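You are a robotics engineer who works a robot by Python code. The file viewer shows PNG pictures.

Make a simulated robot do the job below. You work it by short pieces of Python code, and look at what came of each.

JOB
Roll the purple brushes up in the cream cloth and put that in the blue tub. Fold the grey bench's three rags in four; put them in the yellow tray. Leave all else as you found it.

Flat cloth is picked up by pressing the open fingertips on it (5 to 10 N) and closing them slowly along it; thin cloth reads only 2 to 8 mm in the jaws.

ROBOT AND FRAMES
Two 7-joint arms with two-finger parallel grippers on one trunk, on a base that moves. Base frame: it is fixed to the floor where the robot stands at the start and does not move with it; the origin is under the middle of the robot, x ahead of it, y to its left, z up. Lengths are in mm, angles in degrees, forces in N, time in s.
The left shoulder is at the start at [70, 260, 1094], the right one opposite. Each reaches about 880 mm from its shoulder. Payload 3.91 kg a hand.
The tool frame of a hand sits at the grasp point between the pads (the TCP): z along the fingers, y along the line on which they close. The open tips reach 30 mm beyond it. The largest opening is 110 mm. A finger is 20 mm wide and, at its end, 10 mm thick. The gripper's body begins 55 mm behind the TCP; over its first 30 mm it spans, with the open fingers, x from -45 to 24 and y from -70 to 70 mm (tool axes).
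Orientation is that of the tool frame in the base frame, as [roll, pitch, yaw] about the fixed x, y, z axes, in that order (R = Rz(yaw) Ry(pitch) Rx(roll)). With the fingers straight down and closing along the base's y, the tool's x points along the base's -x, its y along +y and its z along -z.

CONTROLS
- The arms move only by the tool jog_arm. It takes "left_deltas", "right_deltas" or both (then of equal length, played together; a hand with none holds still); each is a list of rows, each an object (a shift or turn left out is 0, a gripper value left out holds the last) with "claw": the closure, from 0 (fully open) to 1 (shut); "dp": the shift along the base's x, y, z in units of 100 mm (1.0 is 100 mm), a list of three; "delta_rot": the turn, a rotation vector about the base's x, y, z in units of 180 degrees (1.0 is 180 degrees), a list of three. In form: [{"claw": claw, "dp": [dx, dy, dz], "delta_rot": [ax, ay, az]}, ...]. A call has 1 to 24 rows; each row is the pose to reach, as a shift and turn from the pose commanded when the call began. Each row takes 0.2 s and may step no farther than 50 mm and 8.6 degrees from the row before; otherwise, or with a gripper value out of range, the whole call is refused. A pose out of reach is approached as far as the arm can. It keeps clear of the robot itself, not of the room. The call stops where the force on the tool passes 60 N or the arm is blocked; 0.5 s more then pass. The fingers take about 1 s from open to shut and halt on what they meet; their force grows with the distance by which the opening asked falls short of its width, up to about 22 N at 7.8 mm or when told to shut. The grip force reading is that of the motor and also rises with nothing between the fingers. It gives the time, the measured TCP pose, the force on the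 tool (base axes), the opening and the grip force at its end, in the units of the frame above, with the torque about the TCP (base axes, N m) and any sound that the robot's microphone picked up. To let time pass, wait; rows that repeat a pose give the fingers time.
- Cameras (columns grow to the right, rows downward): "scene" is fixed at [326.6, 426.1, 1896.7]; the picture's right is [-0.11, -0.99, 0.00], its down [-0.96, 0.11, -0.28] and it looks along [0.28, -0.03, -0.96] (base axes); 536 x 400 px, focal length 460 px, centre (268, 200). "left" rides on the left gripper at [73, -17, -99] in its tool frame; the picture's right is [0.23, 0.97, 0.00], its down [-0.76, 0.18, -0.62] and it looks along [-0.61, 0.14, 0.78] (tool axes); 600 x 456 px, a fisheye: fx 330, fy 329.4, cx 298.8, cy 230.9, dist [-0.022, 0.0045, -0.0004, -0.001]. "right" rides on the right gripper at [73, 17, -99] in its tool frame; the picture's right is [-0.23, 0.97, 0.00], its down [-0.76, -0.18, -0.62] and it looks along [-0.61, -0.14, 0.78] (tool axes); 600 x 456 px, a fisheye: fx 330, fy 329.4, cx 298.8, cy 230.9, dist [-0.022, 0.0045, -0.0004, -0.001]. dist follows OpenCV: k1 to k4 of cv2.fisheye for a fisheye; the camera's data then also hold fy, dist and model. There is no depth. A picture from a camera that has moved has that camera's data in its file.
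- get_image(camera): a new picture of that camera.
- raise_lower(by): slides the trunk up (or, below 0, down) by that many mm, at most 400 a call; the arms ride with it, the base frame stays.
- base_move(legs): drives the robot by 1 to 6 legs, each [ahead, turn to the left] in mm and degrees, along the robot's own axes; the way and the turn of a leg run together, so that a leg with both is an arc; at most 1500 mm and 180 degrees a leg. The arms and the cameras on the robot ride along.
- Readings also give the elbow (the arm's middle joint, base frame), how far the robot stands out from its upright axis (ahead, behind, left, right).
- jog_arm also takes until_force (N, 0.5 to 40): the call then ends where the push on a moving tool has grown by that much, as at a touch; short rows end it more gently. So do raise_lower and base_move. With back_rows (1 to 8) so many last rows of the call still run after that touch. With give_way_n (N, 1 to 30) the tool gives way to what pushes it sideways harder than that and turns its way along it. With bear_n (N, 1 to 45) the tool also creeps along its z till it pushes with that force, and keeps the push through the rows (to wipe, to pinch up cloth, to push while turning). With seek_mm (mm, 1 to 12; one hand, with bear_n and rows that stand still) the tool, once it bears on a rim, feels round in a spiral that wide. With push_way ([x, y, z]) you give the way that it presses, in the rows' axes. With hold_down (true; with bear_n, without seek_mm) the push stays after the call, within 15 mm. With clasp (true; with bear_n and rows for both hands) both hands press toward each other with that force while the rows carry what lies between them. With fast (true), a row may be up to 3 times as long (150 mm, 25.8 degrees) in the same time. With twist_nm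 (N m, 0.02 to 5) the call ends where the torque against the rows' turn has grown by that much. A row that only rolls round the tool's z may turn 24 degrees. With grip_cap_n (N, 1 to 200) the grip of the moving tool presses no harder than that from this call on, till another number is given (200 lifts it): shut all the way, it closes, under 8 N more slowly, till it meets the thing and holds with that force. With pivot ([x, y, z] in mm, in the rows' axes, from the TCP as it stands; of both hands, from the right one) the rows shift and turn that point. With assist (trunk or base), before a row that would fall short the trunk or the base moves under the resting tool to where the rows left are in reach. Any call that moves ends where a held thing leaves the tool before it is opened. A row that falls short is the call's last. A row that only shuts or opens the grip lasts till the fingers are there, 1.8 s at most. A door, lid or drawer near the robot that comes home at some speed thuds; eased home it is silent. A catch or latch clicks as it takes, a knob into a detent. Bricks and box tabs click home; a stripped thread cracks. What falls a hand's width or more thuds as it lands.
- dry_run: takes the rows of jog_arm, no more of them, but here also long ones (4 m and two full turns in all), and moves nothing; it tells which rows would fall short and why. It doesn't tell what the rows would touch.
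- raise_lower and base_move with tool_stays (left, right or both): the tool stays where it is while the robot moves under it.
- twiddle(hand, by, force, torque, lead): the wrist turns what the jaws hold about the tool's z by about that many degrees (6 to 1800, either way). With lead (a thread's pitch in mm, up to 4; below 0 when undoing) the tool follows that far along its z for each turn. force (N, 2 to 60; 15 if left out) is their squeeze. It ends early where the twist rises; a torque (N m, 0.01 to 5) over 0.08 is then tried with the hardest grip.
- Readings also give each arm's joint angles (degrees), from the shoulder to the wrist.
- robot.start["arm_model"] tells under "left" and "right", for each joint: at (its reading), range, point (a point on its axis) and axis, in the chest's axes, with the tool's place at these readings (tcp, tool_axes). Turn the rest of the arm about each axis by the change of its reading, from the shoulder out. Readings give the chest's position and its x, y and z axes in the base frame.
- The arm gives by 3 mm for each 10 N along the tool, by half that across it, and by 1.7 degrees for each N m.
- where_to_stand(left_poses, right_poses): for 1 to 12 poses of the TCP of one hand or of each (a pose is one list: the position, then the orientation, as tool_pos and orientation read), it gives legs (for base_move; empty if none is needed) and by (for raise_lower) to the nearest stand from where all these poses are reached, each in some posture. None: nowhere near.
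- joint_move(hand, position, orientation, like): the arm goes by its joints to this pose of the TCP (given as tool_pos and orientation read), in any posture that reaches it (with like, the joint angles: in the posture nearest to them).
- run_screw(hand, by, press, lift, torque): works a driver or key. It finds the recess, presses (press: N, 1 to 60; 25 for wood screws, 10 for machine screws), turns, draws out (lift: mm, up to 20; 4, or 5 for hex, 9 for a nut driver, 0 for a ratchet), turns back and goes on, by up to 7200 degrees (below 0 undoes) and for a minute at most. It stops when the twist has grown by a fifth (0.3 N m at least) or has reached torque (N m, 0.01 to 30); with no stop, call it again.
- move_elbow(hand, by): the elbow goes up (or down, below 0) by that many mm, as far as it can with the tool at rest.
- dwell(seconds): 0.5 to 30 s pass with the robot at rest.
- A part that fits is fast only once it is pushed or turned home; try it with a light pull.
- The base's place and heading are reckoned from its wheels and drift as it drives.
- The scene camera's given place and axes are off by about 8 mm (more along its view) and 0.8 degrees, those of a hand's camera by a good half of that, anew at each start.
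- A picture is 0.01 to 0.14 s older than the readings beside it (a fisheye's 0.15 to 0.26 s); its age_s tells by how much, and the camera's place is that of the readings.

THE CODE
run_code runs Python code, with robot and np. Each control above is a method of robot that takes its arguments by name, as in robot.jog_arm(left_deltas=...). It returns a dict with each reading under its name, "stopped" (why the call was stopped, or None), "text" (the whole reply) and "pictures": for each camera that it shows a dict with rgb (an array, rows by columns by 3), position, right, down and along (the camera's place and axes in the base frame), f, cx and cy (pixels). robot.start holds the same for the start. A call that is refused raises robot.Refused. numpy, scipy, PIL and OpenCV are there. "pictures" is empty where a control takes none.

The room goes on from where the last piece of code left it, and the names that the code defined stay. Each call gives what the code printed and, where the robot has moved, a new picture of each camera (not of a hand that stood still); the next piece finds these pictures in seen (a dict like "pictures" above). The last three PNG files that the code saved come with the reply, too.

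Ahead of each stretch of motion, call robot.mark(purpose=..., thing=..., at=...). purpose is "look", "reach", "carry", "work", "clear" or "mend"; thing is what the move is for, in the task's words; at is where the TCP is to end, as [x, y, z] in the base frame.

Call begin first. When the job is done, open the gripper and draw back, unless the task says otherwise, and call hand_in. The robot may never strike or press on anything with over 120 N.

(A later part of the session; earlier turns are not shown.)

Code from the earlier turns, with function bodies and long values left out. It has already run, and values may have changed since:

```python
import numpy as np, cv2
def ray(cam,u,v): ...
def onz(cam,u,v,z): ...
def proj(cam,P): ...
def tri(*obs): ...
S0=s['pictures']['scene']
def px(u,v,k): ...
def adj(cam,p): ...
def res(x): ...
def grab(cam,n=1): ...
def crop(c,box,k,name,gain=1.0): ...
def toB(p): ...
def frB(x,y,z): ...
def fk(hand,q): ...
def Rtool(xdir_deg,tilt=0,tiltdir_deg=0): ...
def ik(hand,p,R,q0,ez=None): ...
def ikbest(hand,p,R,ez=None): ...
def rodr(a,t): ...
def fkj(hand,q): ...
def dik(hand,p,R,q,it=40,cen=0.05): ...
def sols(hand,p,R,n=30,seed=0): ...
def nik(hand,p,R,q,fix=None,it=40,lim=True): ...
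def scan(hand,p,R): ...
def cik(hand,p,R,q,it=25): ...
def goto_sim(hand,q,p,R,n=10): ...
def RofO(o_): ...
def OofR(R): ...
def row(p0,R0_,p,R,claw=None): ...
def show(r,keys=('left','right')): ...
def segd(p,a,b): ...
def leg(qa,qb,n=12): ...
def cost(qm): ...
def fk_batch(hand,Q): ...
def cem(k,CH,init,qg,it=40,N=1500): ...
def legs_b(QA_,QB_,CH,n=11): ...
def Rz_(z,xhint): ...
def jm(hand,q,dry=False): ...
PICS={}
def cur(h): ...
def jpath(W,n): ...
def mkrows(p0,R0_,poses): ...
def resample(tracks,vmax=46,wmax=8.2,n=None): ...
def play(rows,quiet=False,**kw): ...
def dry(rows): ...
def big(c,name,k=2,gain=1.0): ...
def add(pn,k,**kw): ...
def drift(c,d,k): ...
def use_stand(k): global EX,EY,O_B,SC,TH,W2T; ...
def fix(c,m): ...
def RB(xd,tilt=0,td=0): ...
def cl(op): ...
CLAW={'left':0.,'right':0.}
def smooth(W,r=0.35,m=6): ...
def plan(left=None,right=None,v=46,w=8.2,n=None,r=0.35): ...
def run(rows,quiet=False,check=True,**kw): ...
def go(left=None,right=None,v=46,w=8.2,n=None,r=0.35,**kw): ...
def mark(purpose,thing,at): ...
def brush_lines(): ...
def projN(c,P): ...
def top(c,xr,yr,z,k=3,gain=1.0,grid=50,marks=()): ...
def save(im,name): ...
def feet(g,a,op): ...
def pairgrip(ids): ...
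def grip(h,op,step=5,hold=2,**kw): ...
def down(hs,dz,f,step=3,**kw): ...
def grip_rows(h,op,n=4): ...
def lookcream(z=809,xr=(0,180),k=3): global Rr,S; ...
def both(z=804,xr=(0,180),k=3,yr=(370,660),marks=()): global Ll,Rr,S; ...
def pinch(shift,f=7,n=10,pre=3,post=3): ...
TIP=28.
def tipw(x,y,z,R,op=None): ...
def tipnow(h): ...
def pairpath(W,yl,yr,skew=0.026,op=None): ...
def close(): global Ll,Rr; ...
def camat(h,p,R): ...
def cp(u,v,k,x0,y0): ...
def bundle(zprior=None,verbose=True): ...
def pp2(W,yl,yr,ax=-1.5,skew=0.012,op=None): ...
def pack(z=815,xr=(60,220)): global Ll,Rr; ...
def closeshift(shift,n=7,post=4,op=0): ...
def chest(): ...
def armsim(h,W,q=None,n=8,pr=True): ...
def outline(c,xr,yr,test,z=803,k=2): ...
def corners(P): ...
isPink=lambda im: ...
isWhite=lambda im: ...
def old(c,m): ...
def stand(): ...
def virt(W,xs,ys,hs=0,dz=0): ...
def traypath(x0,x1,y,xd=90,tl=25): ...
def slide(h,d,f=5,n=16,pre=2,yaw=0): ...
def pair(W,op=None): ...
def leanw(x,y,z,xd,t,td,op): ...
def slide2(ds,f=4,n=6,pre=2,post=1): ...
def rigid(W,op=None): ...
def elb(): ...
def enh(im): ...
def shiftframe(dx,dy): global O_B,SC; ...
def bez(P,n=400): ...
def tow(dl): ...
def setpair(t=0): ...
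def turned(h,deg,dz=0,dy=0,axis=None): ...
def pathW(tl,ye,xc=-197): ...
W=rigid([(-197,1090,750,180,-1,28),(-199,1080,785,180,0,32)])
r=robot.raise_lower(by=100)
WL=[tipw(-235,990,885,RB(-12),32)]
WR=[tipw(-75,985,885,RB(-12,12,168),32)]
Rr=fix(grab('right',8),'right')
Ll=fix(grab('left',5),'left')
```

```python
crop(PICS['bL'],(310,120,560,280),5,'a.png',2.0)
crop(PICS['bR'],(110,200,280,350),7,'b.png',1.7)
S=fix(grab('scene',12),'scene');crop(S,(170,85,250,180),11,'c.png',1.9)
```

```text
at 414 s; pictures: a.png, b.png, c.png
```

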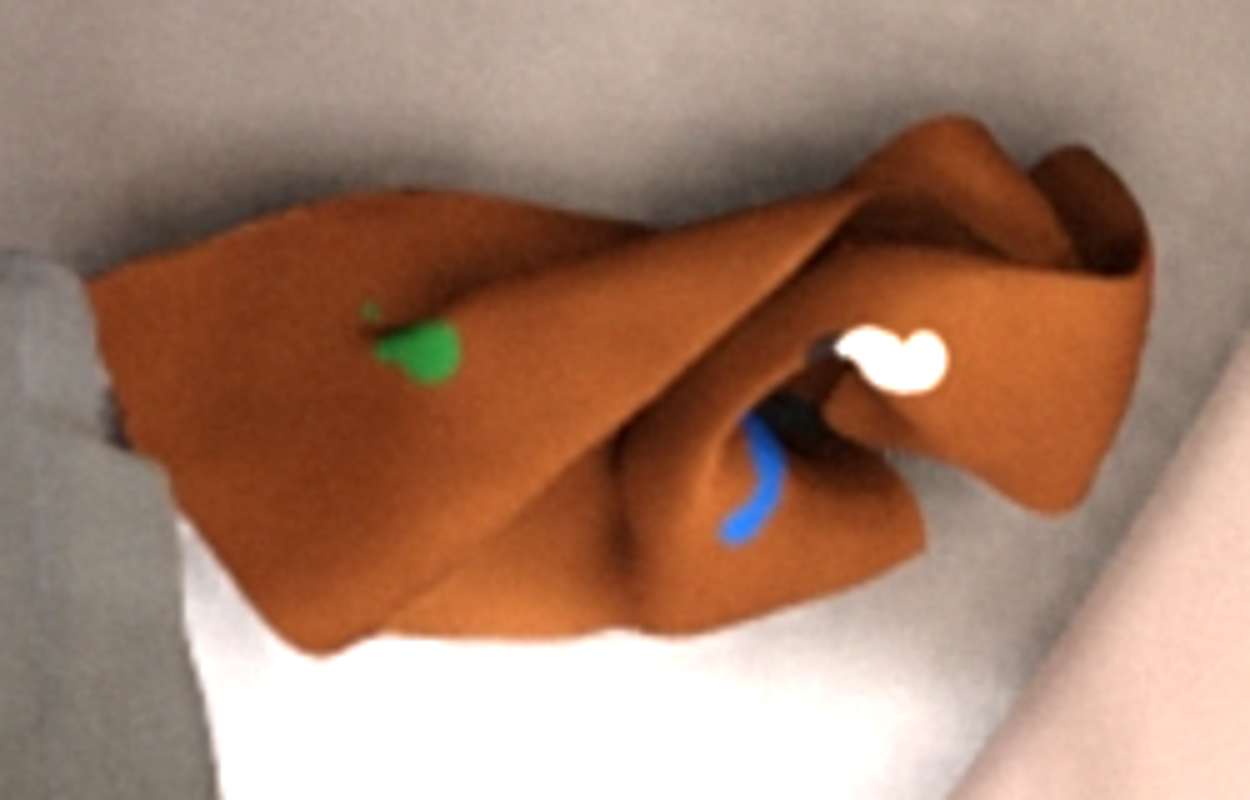

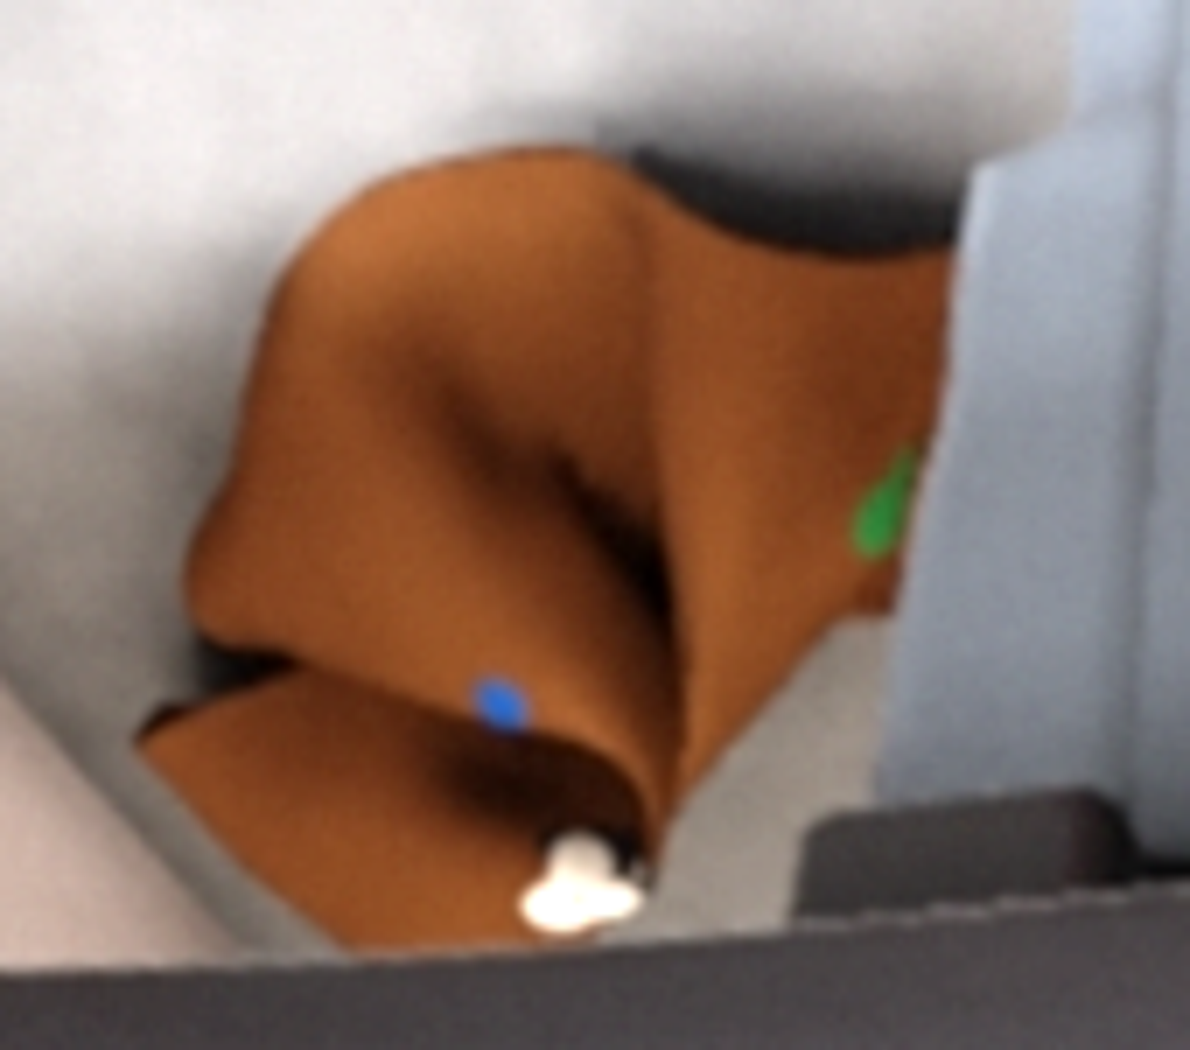

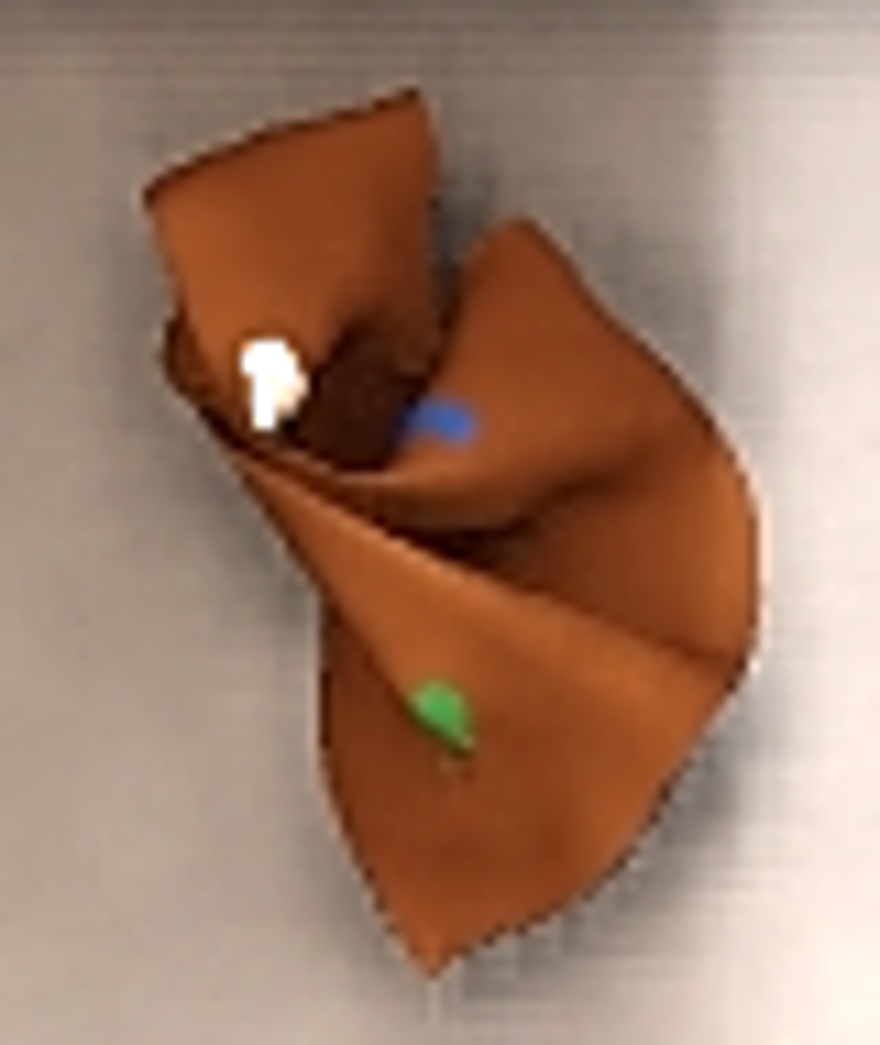

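```python
mark('reach','brown rag: its free corner',frB(330,489,835))
r=robot.base_move(legs=[[0,-90]]);show(r)
print(stand());elb();print(tipnow('left'),tipnow('right'))
Rr=fix(grab('right',2),'right');Ll=fix(grab('left',2),'left');S=fix(grab('scene',2),'scene')
save(np.hstack([top(c,(-20,420),(250,800),803,1.4,1.0,grid=50) for c in(Ll,Rr)]),'a.png')
```

```text
t 418.2 stopped: None
  left [561.4 442.7 913.3] [-179.5    0.2 -112.2] F [ 0.1  0.4 -0.4] open 31.7 gf 0.1 elb [557.0, 666.0, 1264.0] q [ 102  -11 -113   84  -66   14  -94]
  right [526.8 281.3 913.6] [-179.8   11.8 -112. ] F [-0.3 -0.4 -0.6] open 32.2 gf 0.1 elb [364.0, 47.0, 1210.0] q [  93   41 -100  114  -70    0   82]
(np.float64(-310.33184067451197), np.float64(513.4839264143167), np.float64(-3.4555858703305127))
left elbow [ 126.  644. 1264.] radius 455
right elbow [  33.    3. 1210.] radius 615
[165.6 424.5 885.3] [158.  265.2 886.2]
at 418 s; pictures: scene, right, left, a.png
```

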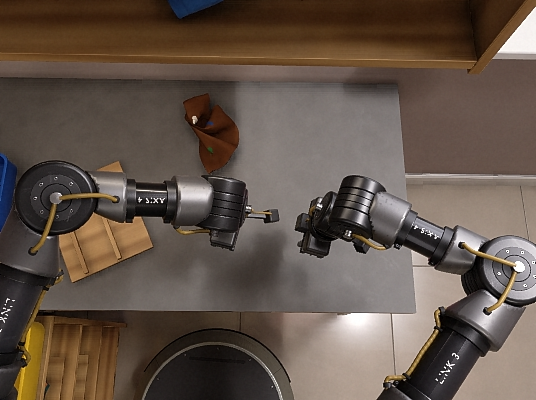

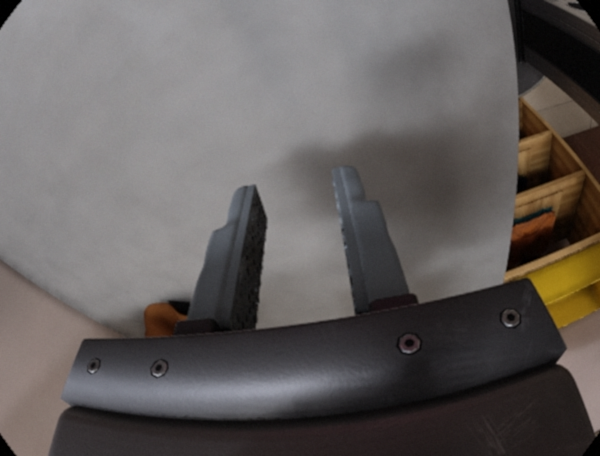

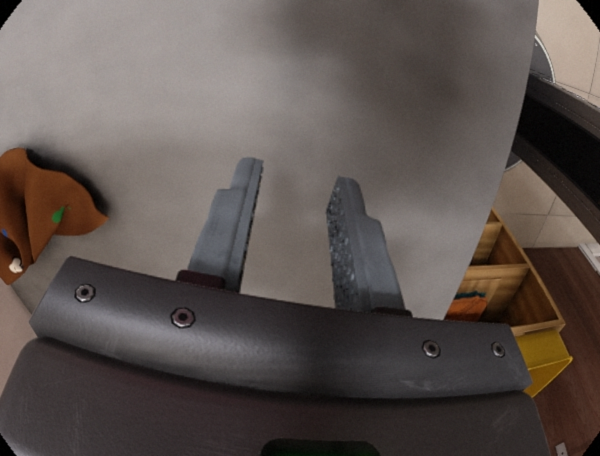

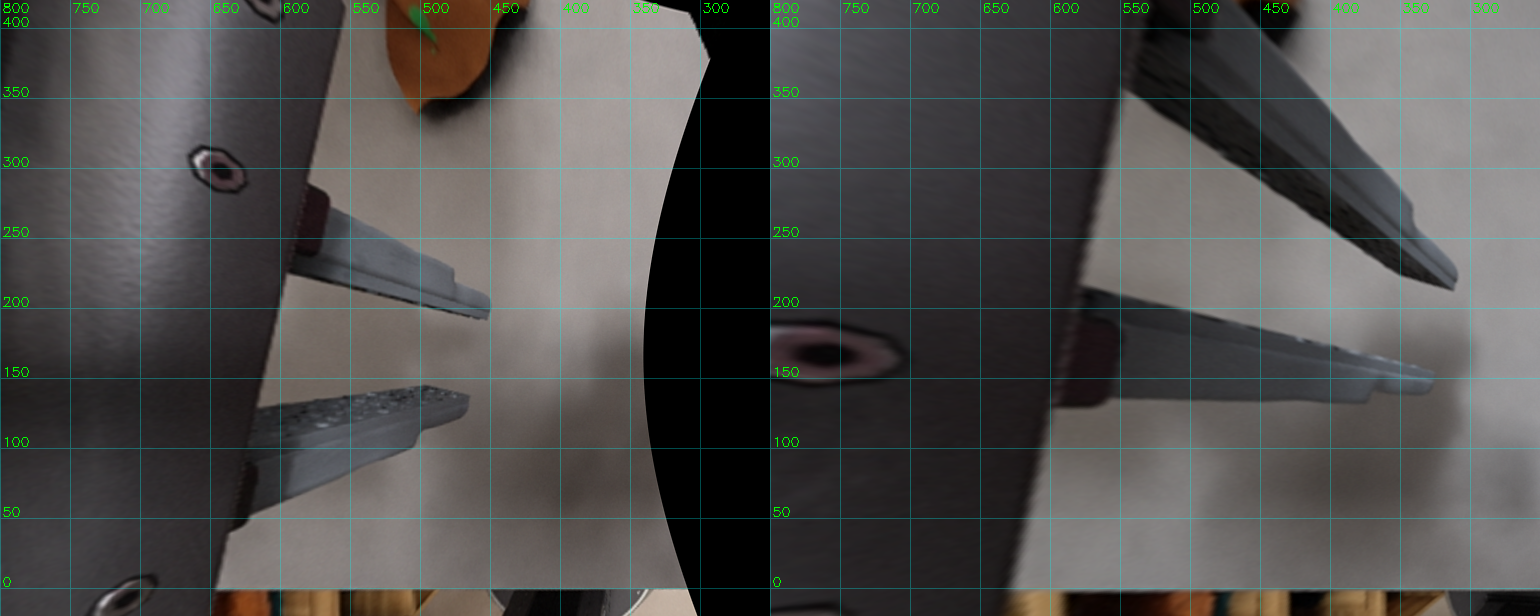

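```python
Rb=RB(-101,28,-11)
WR=[tipw(200,330,885,RB(-102,14,30),36),tipw(290,450,868,RB(-101,25,-5),40),tipw(322,488,850,Rb,40)]
WL=[tipw(165,560,890,RB(-40),32),tipw(180,660,890,RB(30,5,-60),32),tipw(200,680,885,RB(90,14,-75),32)]
armsim('right',WR);armsim('left',WL)
mark('reach','brown rag: its free corner',tipw(338,487,815,Rb)[0])
go(left=WL,right=WR,v=36)
print(tipnow('left'),tipnow('right'))
Rr=fix(grab('right',3),'right');Ll=fix(grab('left',3),'left');S=fix(grab('scene',2),'scene')
save(cv2.resize(np.clip(Ll['rgb']*1.5,0,255).astype(np.uint8),None,fx=2,fy=2,interpolation=cv2.INTER_CUBIC),'a.png')
save(cv2.resize(np.clip(Rr['rgb']*1.3,0,255).astype(np.uint8),None,fx=2,fy=2,interpolation=cv2.INTER_CUBIC),'b.png')
```

```text
[194. 327. 912.] err 0.0 q [  94.   28. -102.  111.  -70.  -11.   90.] elb [  80.   73. 1218.] wr [ 154.  304. 1097.]
[278. 451. 893.] err 0.0 q [  94.    1. -109.   86.  -70.  -20.   93.] elb [ 122.  245. 1214.] wr [ 198.  458. 1066.]
[309. 491. 875.] err 0.0 q [  92.   -8. -113.   70.  -68.  -19.   88.] elb [ 117.  308. 1196.] wr [ 221.  508. 1043.]
[165. 560. 918.] err 0.0 q [ 101.   10. -109.  105.  -71.    6.  -33.] elb [ 147.  784. 1257.] wr [ 165.  560. 1108.]
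[179. 662. 918.] err 0.0 q [ 100.   29. -108.  114.  -70.   -0.   27.] elb [ 123.  904. 1246.] wr [ 170.  676. 1107.]
[198. 687. 912.] err 0.0 q [  94.   39. -103.  112.  -65.   -1.   76.] elb [  97.  963. 1215.] wr [ 186.  731. 1097.]
t 424.2 stopped: None
  left [634.7 696.9 912.5] [176.4  13.4  80.4] F [ 0.1  0.3 -0.4] open 31.7 gf 0.0 elb [578.0, 986.0, 1208.0] q [  93   39 -100  112  -67   -1   75]
  right [712.6 483.9 874.7] [-152.     0.  -109.8] F [-0.2  0.4 -0.1] open 38.2 gf 0.1 elb [495.0, 330.0, 1191.0] q [  91   -8 -110   71  -69  -21   86]
  ["left joints allow a turn about the tool's z of: [250.0, -100.0]", "right joints allow a turn about the tool's z of: [100.0, -280.0]"]
[199.5 680.5 885.3] [321.1 486.5 850. ]
at 424 s; pictures: scene, right, left, a.png, b.png
```

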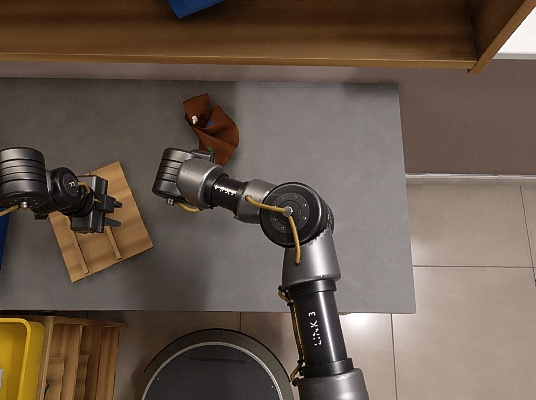

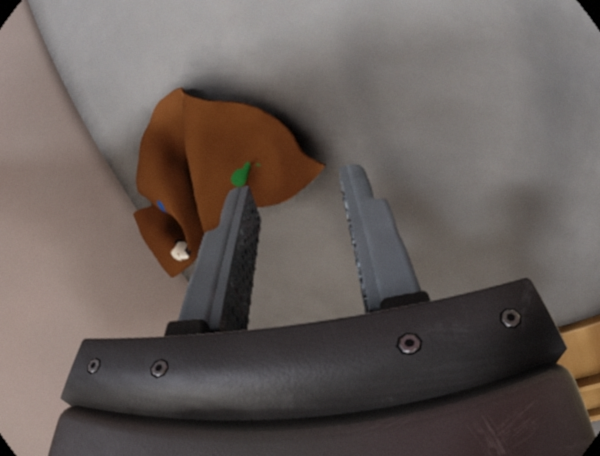

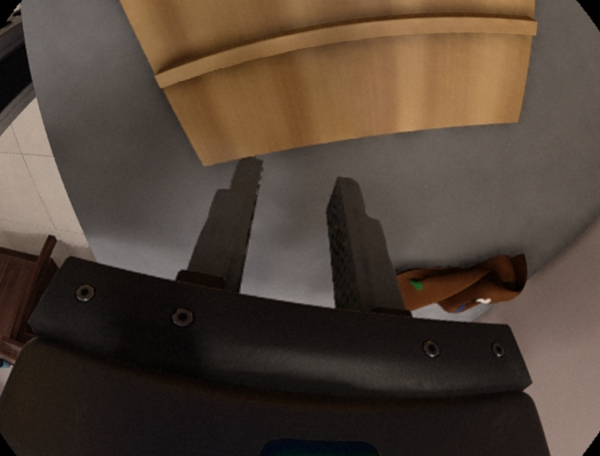

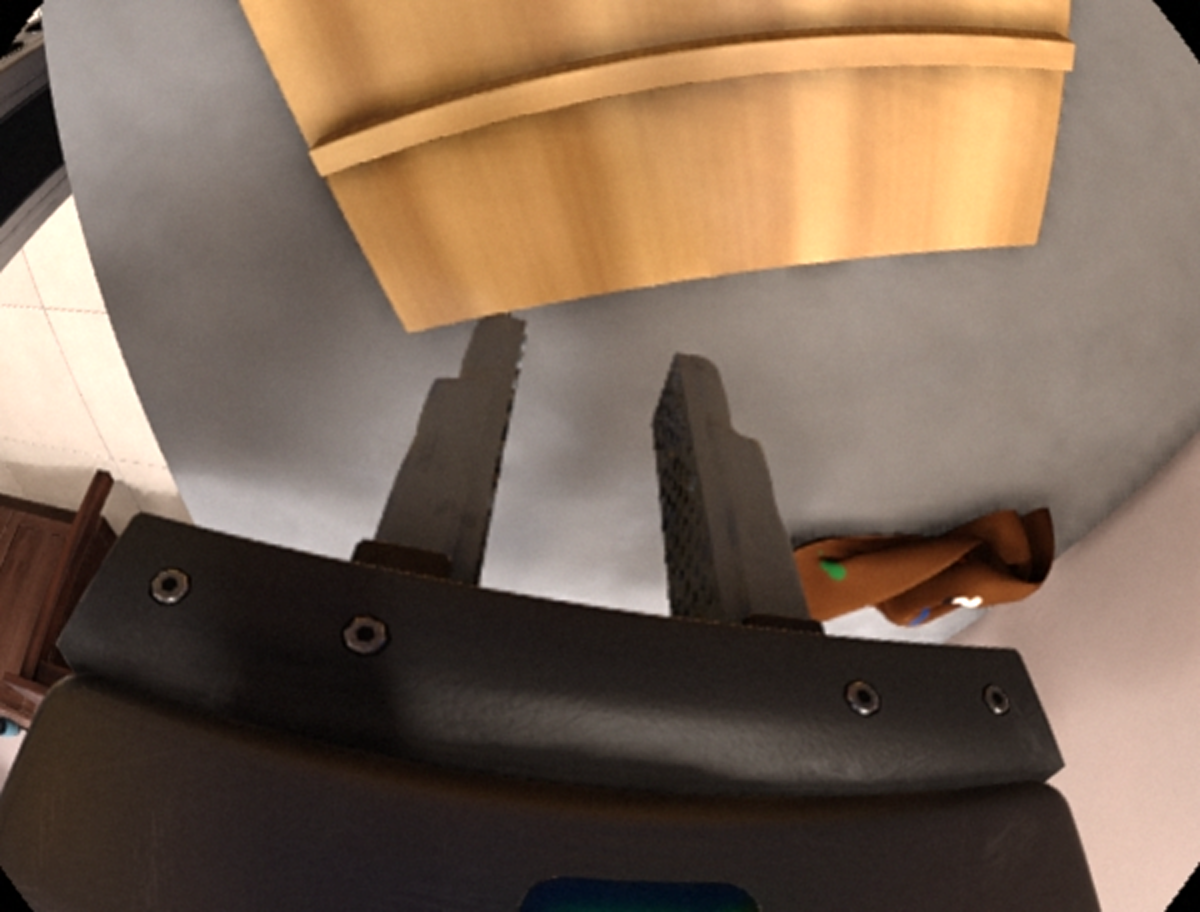

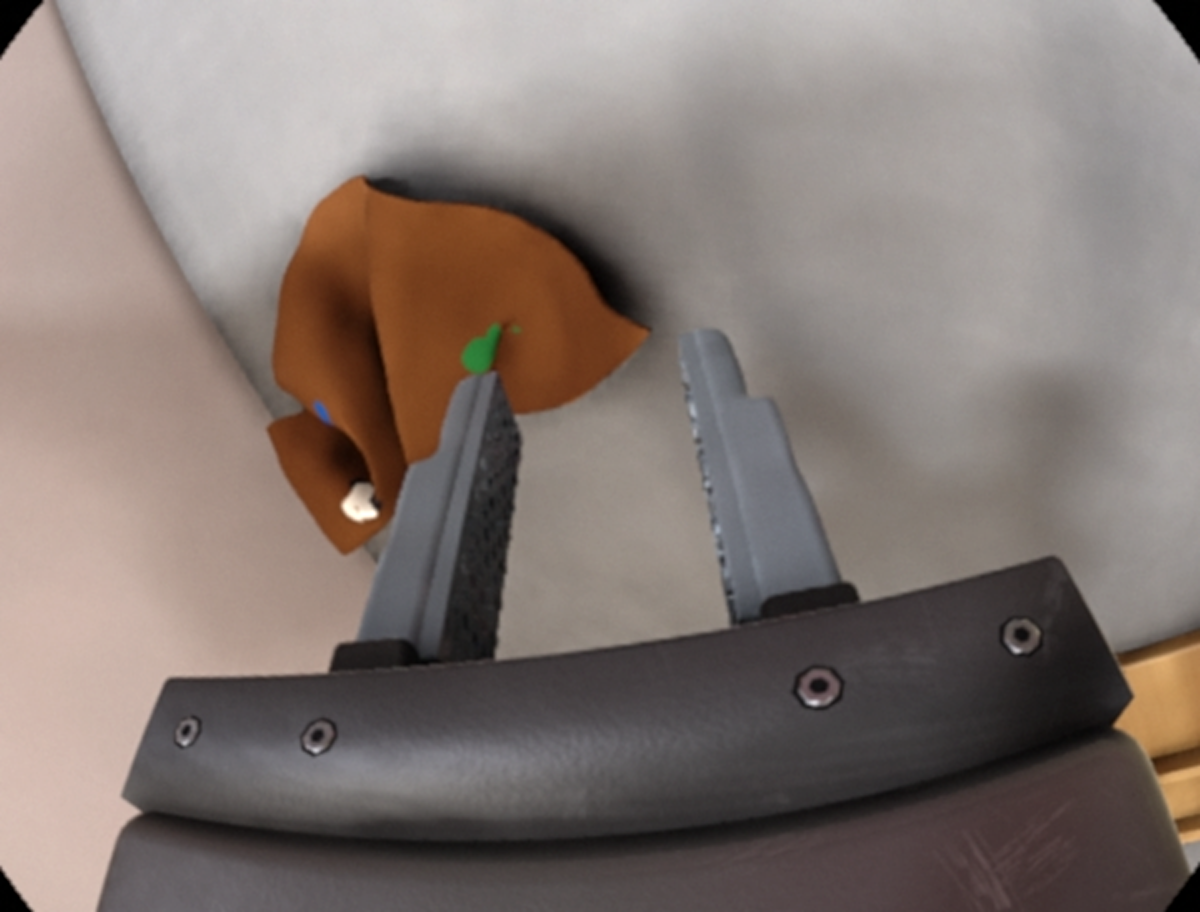

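```python
Sb=fix(S0,'scene')
a=(Rr,*px(652,331,2));b=(Sb,*cp(432,980,11,170,85))
p,e=tri(a,b);print('tip',toB(p),e)
p,e=tri((Rr,*px(478,355,2)),(Sb,*cp(437,703,11,170,85)),(Ll,*px(833,570,2)));print('green',toB(p),e)
for z_ in(803,808,813,820):print(z_,[toB(onz(Rr,*px(*q,2),z_)).round() for q in((652,331),(610,308),(585,270),(600,380))])
crop(Rr,(220,90,380,230),7,'a.png',1.5)
```

```text
tip [329.5 492.5 807.1] [1.3, 1.3]
green [391.2 490.1 814.4] [1.6, 4.3, 2.9]
803 [array([331., 495., 803.]), array([342., 486., 803.]), array([344., 473., 803.]), array([356., 510., 803.])]
808 [array([328., 493., 808.]), array([338., 484., 808.]), array([341., 471., 808.]), array([352., 507., 808.])]
813 [array([324., 490., 813.]), array([334., 482., 813.]), array([337., 469., 813.]), array([348., 504., 813.])]
820 [array([320., 487., 820.]), array([329., 479., 820.]), array([332., 467., 820.]), array([342., 500., 820.])]
at 424 s; pictures: a.png
```

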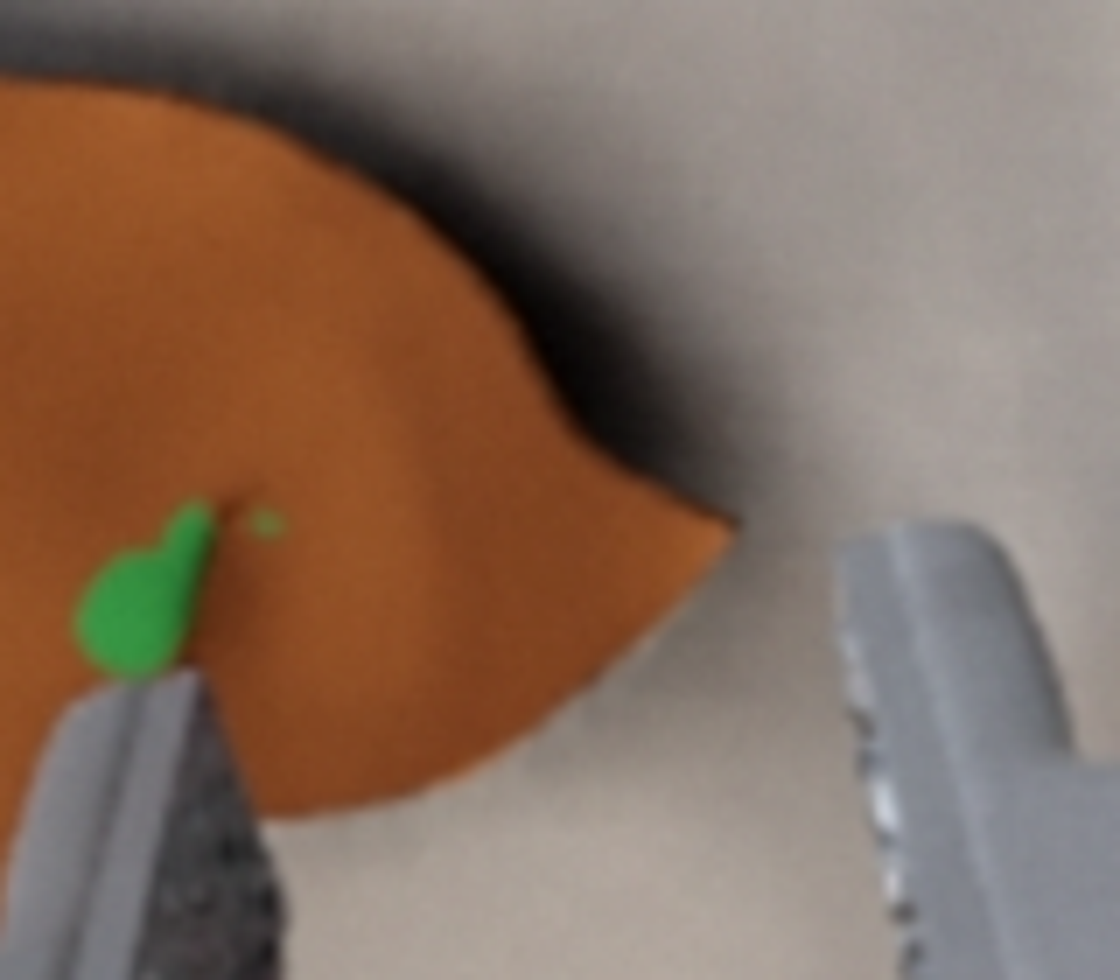

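```python
print(TIP,CLAW,stand())
s=fix(grab('scene',3),'scene');r_=fix(grab('right',2),'right');l_=fix(grab('left',2),'left')
save(top(s,(200,620),(300,700),805,2.2,1.0),'a.png');crop(r_,(0,0,600,456),1.7,'b.png');crop(s,(0,0,536,400),2,'c.png')
```

```text
28.0 {'left': np.float64(0.7090909090909091), 'right': np.float64(0.6363636363636364)} (np.float64(-310.33184067451197), np.float64(513.4839264143167), np.float64(-3.355585870330513))
at 424 s; pictures: a.png, b.png, c.png
```

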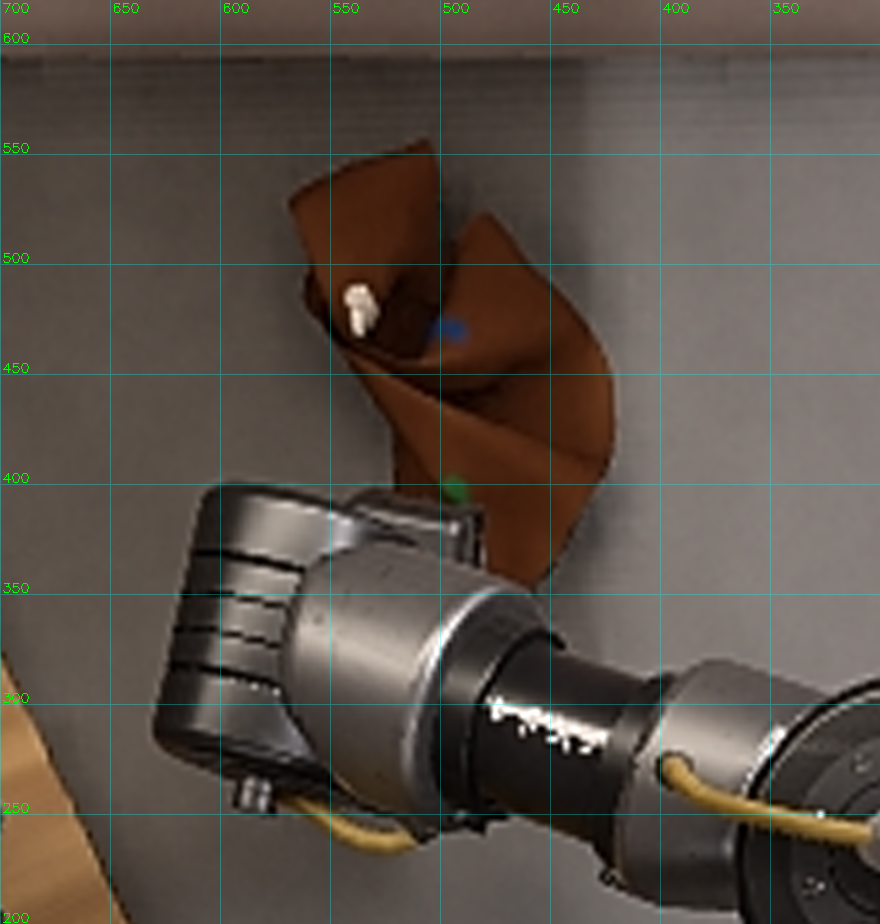

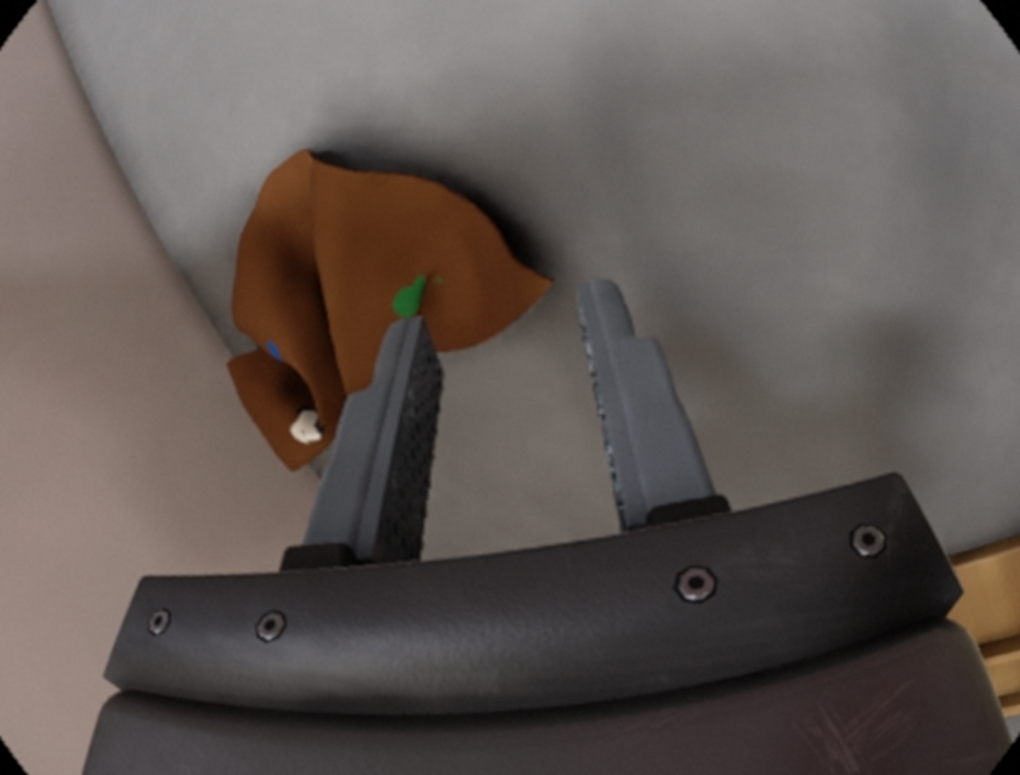

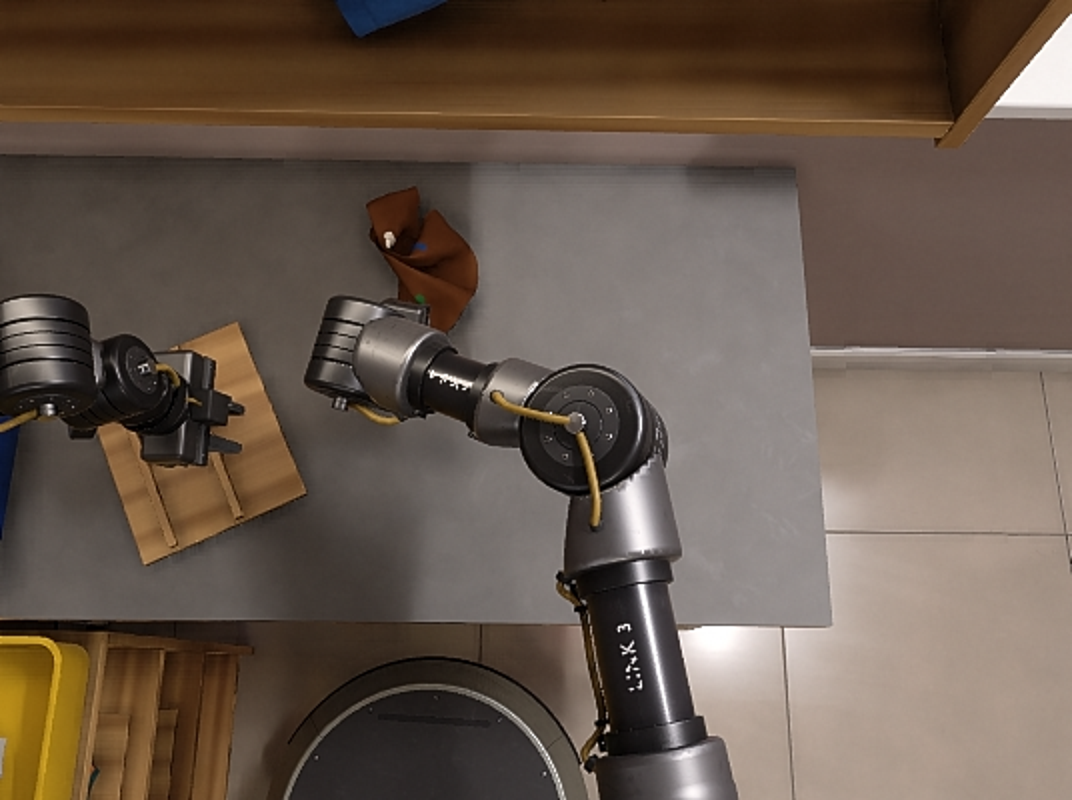

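```python
crop(r_,(120,70,360,300),4.2,'b.png',1.3)
crop(s,(170,85,260,175),10,'c.png',1.6)
g=(358,487)
im=top(r_,(300,440),(420,560),807,6,1.3,grid=20,marks=feet(g,79,28)+[g]);save(im,'a.png')
for xd,t,td in[(169,15,-11),(169,22,-11),(169,28,-11),(-11,15,-11),(-11,22,-11),(-11,28,-11),(-101,22,79)]:
    W=[leanw(g[0],g[1],835,xd,t,td,28),leanw(g[0],g[1],803,xd,t,td,28)]
    print(xd,t,td,dry(plan(right=W))[:260].replace('\n',' | '))
    armsim('right',W)
print(PICS.keys())
```

```text
169 15 -11 every row is in reach
[360. 487. 865.] err 0.0 q [ 83. -19. -96.  20. -72.  -9. 137.] elb [  95.  379. 1153.] wr [ 312.  496. 1048.]
[360. 487. 833.] err 0.1 q [  81.  -23. -113.   16.  -67.    5.  142.] elb [  84.  399. 1133.] wr [ 312.  496. 1016.]
169 22 -11 every row is in reach
[357. 487. 865.] err 0.0 q [ 82. -11. -94.  42. -72. -22. 148.] elb [ 109.  329. 1147.] wr [ 287.  501. 1041.]
[357. 487. 833.] err 0.0 q [ 79. -12. -95.  38. -68. -23. 146.] elb [ 105.  336. 1127.] wr [ 287.  501. 1009.]
169 28 -11 every row is in reach
[354. 488. 864.] err 0.0 q [ 81.  -8. -93.  51. -71. -31. 153.] elb [ 112.  311. 1139.] wr [ 266.  505. 1032.]
[354. 488. 832.] err 0.0 q [ 78.  -9. -96.  48. -66. -31. 151.] elb [ 108.  316. 1120.] wr [ 266.  505. 1000.]
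-11 15 -11 every row is in reach
[360. 487. 865.] err 0.0 q [  94.  -19. -136.   42.  -53.   21.  -10.] elb [ 102.  369. 1197.] wr [ 312.  496. 1048.]
[360. 487. 833.] err 0.0 q [  88.  -20. -134.   34.  -56.   18.  -16.] elb [  97.  378. 1160.] wr [ 312.  496. 1016.]
-11 22 -11 every row is in reach
[357. 487. 865.] err 0.0 q [  96.  -16. -134.   53.  -52.    8.   -4.] elb [ 106.  354. 1210.] wr [ 287.  501. 1041.]
[357. 487. 833.] err 0.0 q [  90.  -17. -131.   48.  -53.    5.   -9.] elb [ 105.  356. 1177.] wr [ 287.  501. 1009.]
-11 28 -11 every row is in reach
[354. 488. 864.] err 0.0 q [  96.  -16. -133.   60.  -52.   -2.   -0.] elb [ 107.  349. 1215.] wr [ 266.  505. 1032.]
[354. 488. 832.] err 0.0 q [  91.  -15. -130.   55.  -53.   -5.   -5.] elb [ 108.  348. 1181.] wr [ 266.  505. 1000.]
-101 22 79 every row is in reach
[358. 486. 865.] err 0.0 q [  86.   -7. -107.   35.  -58.   24.   57.] elb [ 117.  297. 1160.] wr [ 344.  416. 1041.]
[358. 486. 833.] err 0.0 q [  83.   -9. -111.   29.  -55.   27.   56.] elb [ 112.  312. 1138.] wr [ 344.  416. 1009.]
dict_keys(['R1', 'L1', 'La', 'Ra', 'Sa', 'Lb', 'Rb', 'Sb', 'Lc', 'Rc', 'Sc', 'Ld', 'Rd', 'g1', 'Rp1', 'tub', 'bL', 'bR', 'bL2', 'bR2', 'tL', 'tR', 'pL', 'pR', 'wR', 'wL', 'w2R', 'w2L', 'w3R', 'w3L'])
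at 424 s; pictures: scene, b.png, c.png, a.png
```

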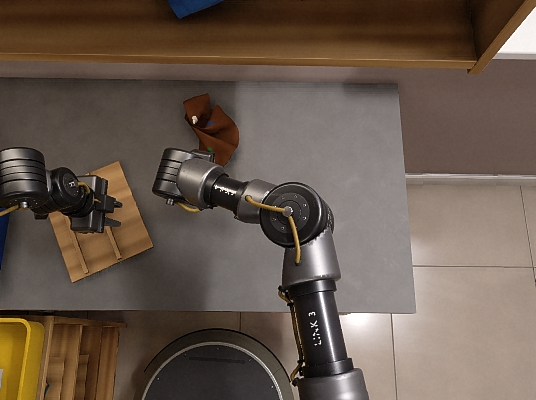

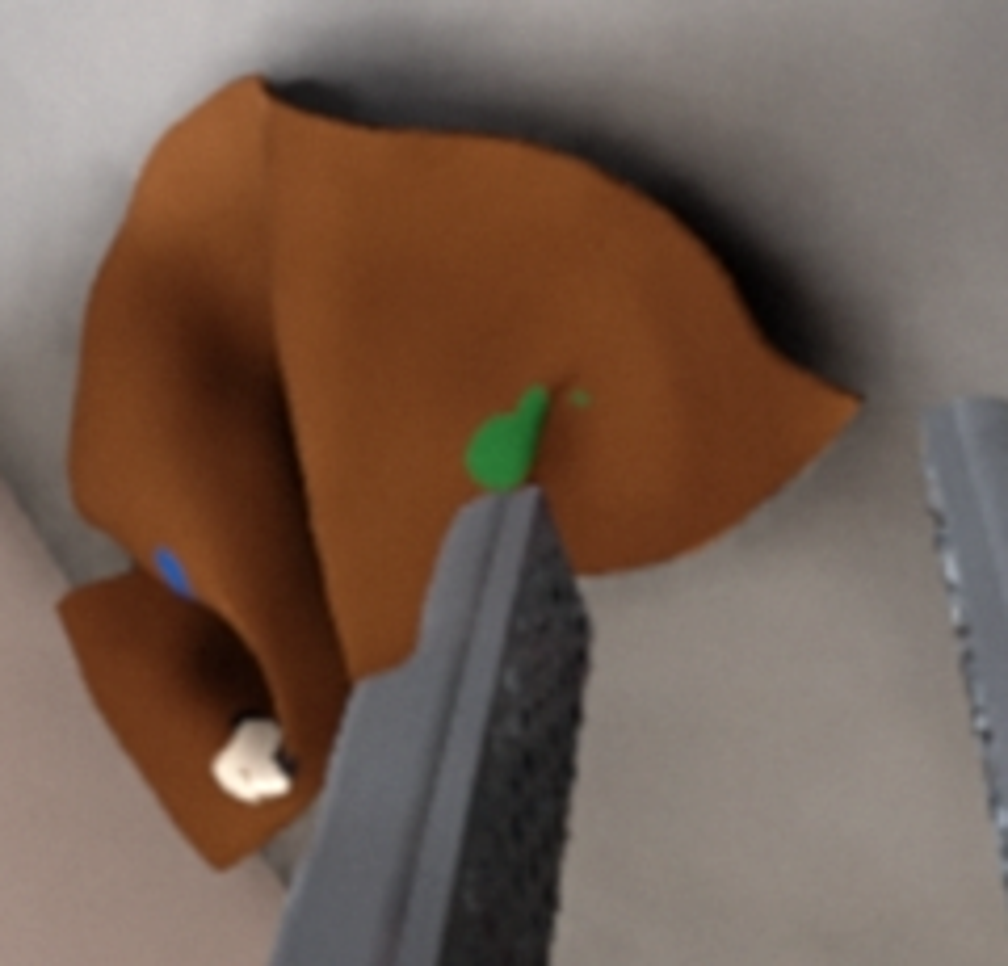

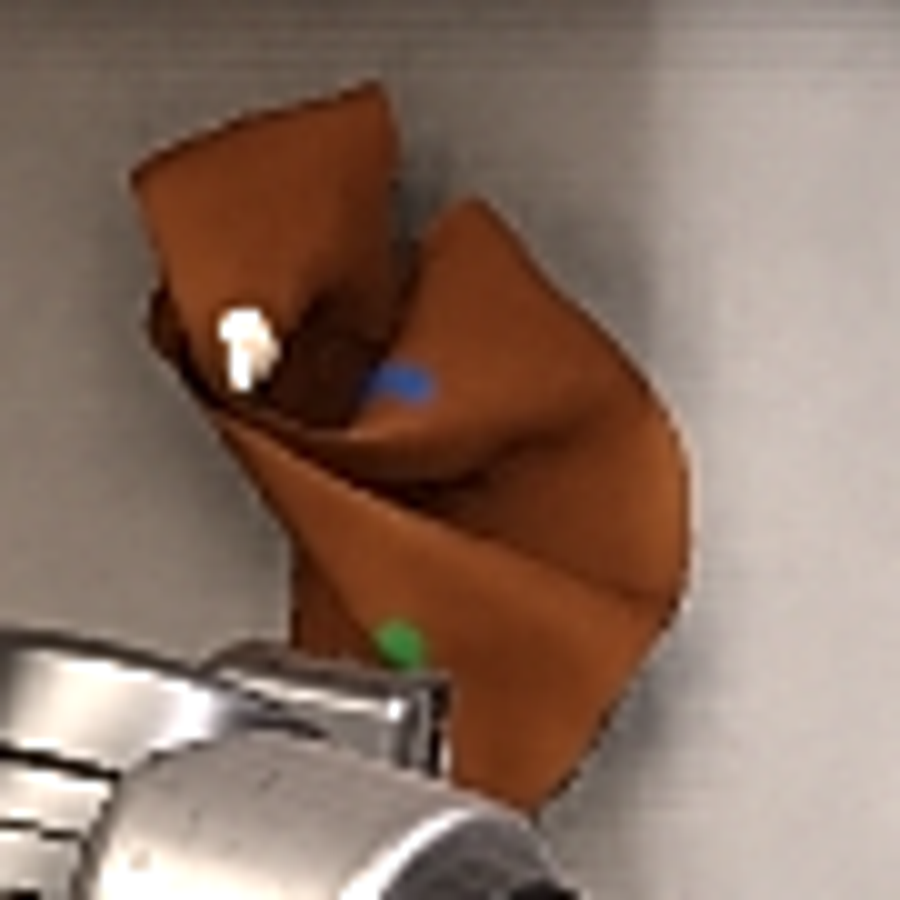

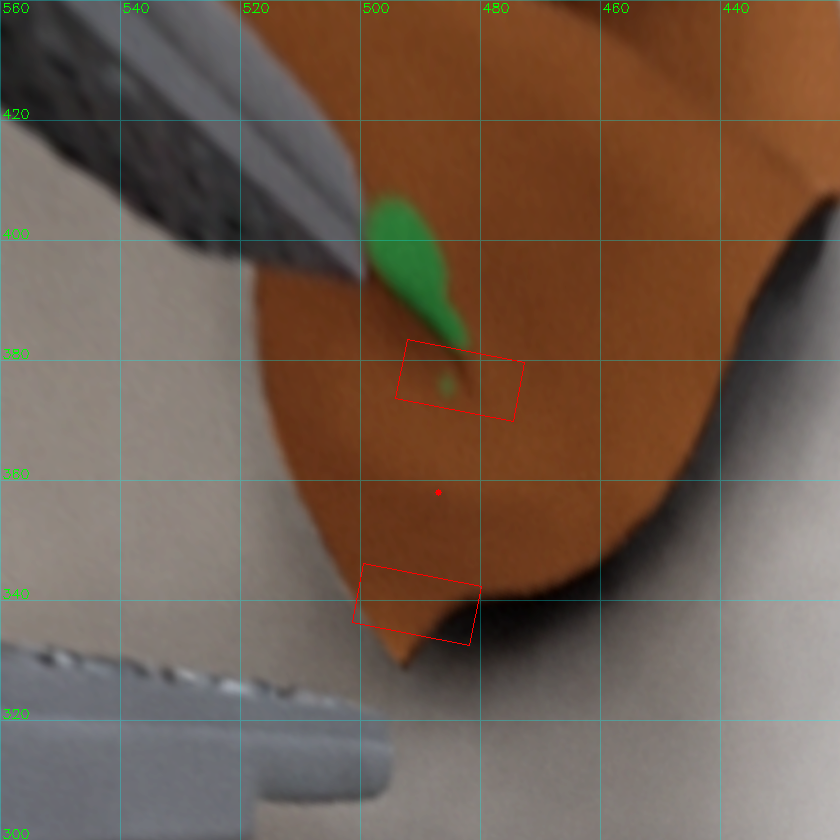

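```python
for nm,(a,b) in {'B':((470,200),(74,495)),'blue':((400,383),(172,572)),'white':((245,335),(250,765)),'c1':((380,85),(58,605)),'c2':((133,182),(222,868)),'pk':((675,600),(258,77))}.items():
    p,e=tri((s,*cp(*a,10,170,85)),(r_,*cp(*b,4.2,120,70)));print(nm,toB(p).round(),e)
print(toB(r_['position']))
g=(357,485)
im=top(r_,(300,440),(420,560),807,6,1.3,grid=20,marks=feet(g,-11,28)+[g]);save(im,'a.png')
W=[leanw(g[0]-3,g[1],828,169,15,-11,28),leanw(g[0],g[1],806,169,15,-11,28)]
q=armsim('right',W)
W2=[tipw(330,490,822,RB(171,13,-11)),tipw(215,500,825,RB(180,5,0)),tipw(145,440,825,RB(205,5,60)),tipw(130,320,825,RB(235,15,70))]
armsim('right',W+W2)
print(robot.start['arm_model']['right']['joints'] if 'joints' in robot.start['arm_model']['right'] else robot.start['arm_model']['right'].keys())
```

```text
B [515. 477. 820.] [1.4, 1.4]
blue [454. 490. 840.] [2.3, 2.3]
white [463. 530. 845.] [0.4, 0.4]
c1 [544. 501. 826.] [1.4, 1.4]
c2 [503. 560. 848.] [0.1, 0.1]
pk [410. 421. 805.] [2.4, 2.4]
[234.  424.7 951.1]
[356. 485. 858.] err 0.0 q [ 83. -17. -96.  25. -72. -11. 139.] elb [ 100.  365. 1149.] wr [ 308.  494. 1041.]
[359. 485. 836.] err 0.1 q [  80.  -21. -100.   15.  -69.   -6.  135.] elb [  87.  392. 1135.] wr [ 311.  494. 1019.]
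[356. 485. 858.] err 0.0 q [ 83. -17. -96.  25. -72. -11. 139.] elb [ 100.  365. 1149.] wr [ 308.  494. 1041.]
[359. 485. 836.] err 0.1 q [  80.  -21. -100.   15.  -69.   -6.  135.] elb [  87.  392. 1135.] wr [ 311.  494. 1019.]
[324. 491. 849.] err 0.0 q [ 82. -12. -94.  41. -76. -14. 148.] elb [ 108.  334. 1144.] wr [ 282.  499. 1034.]
[213. 500. 853.] err 0.0 q [ 85.  -4. -99.  76. -80.  -8. 167.] elb [ 119.  281. 1159.] wr [ 196.  500. 1042.]
[144. 438. 853.] err 0.0 q [  89.    9. -106.  104.  -70.   -7.  155.] elb [ 118.  194. 1183.] wr [ 135.  424. 1042.]
[128. 313. 852.] err 0.0 q [  89.   36. -109.  118.  -58.  -12.  110.] elb [  55.   31. 1181.] wr [ 111.  267. 1036.]
dict_keys(['at', 'range', 'point', 'axis', 'slides', 'tcp', 'tool_axes'])
at 424 s; pictures: a.png
```

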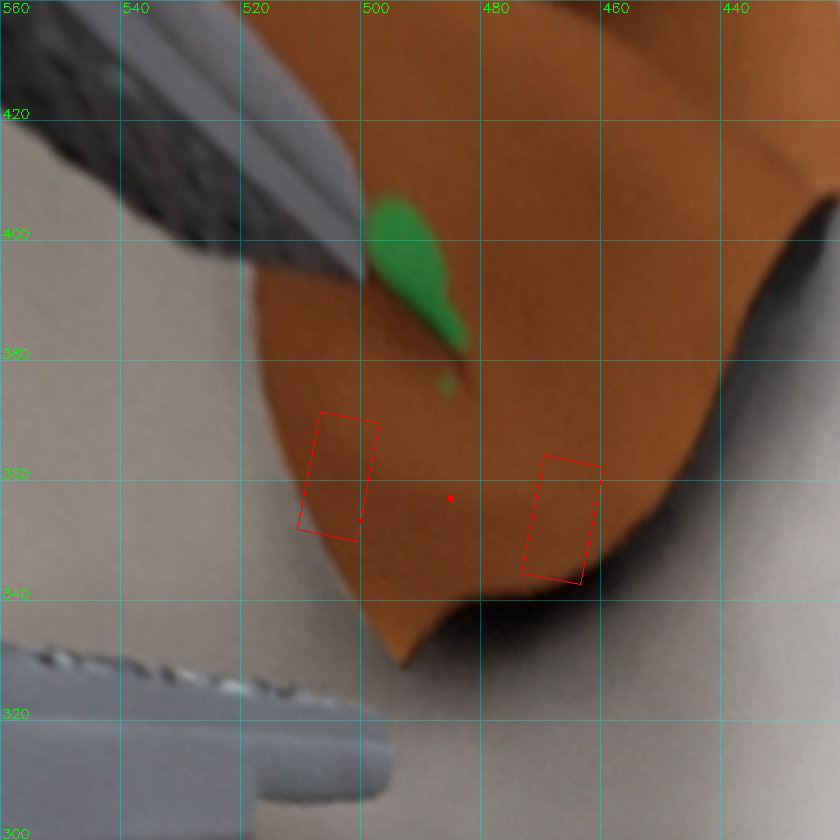

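```python
print(robot.start['arm_model']['right']['range'])
g=(354.5,485.5)
W=[leanw(g[0]-4,g[1],828,169,15,-11,26),leanw(g[0],g[1],805.5,169,15,-11,26)]
mark('reach','brown rag corner',W[-1][0])
r=go(right=W)
r=pinch({'right':[0,0,0]},f=7,n=8)
print(tipnow('right'))
r_=fix(grab('right',1),'right');crop(r_,(0,0,600,456),1.7,'b.png')
```

```text
[[-66.0, 170.0], [-23.0, 147.0], [-147.0, 147.0], [2.0, 144.0], [-84.0, 84.0], [-115.0, 115.0], [-172.0, 172.0]]
t 427.2 stopped: None
  right [760.5 473.5 835.1] [-179.9   14.8  159.9] F [-0.2  0.1 -0.3] open 25.2 gf 0.1 elb [479.0, 422.0, 1134.0] q [ 80 -21 -94  14 -70 -12 132]
  ["right joints allow a turn about the tool's z of: [140.0, -350.0]"]
t 431.8 stopped: None
  right [761.7 472.3 832.9] [-180.    15.2  159.8] F [-0.3 -0.2  6.2] open 1.9 gf 22.3 elb [476.0, 434.0, 1132.0] q [ 79 -23 -96   9 -68 -10 129]
  ["right joints allow a turn about the tool's z of: [50.0, -350.0]"]
[365.7 483.8 805.9]
at 432 s; pictures: scene, right, b.png
```

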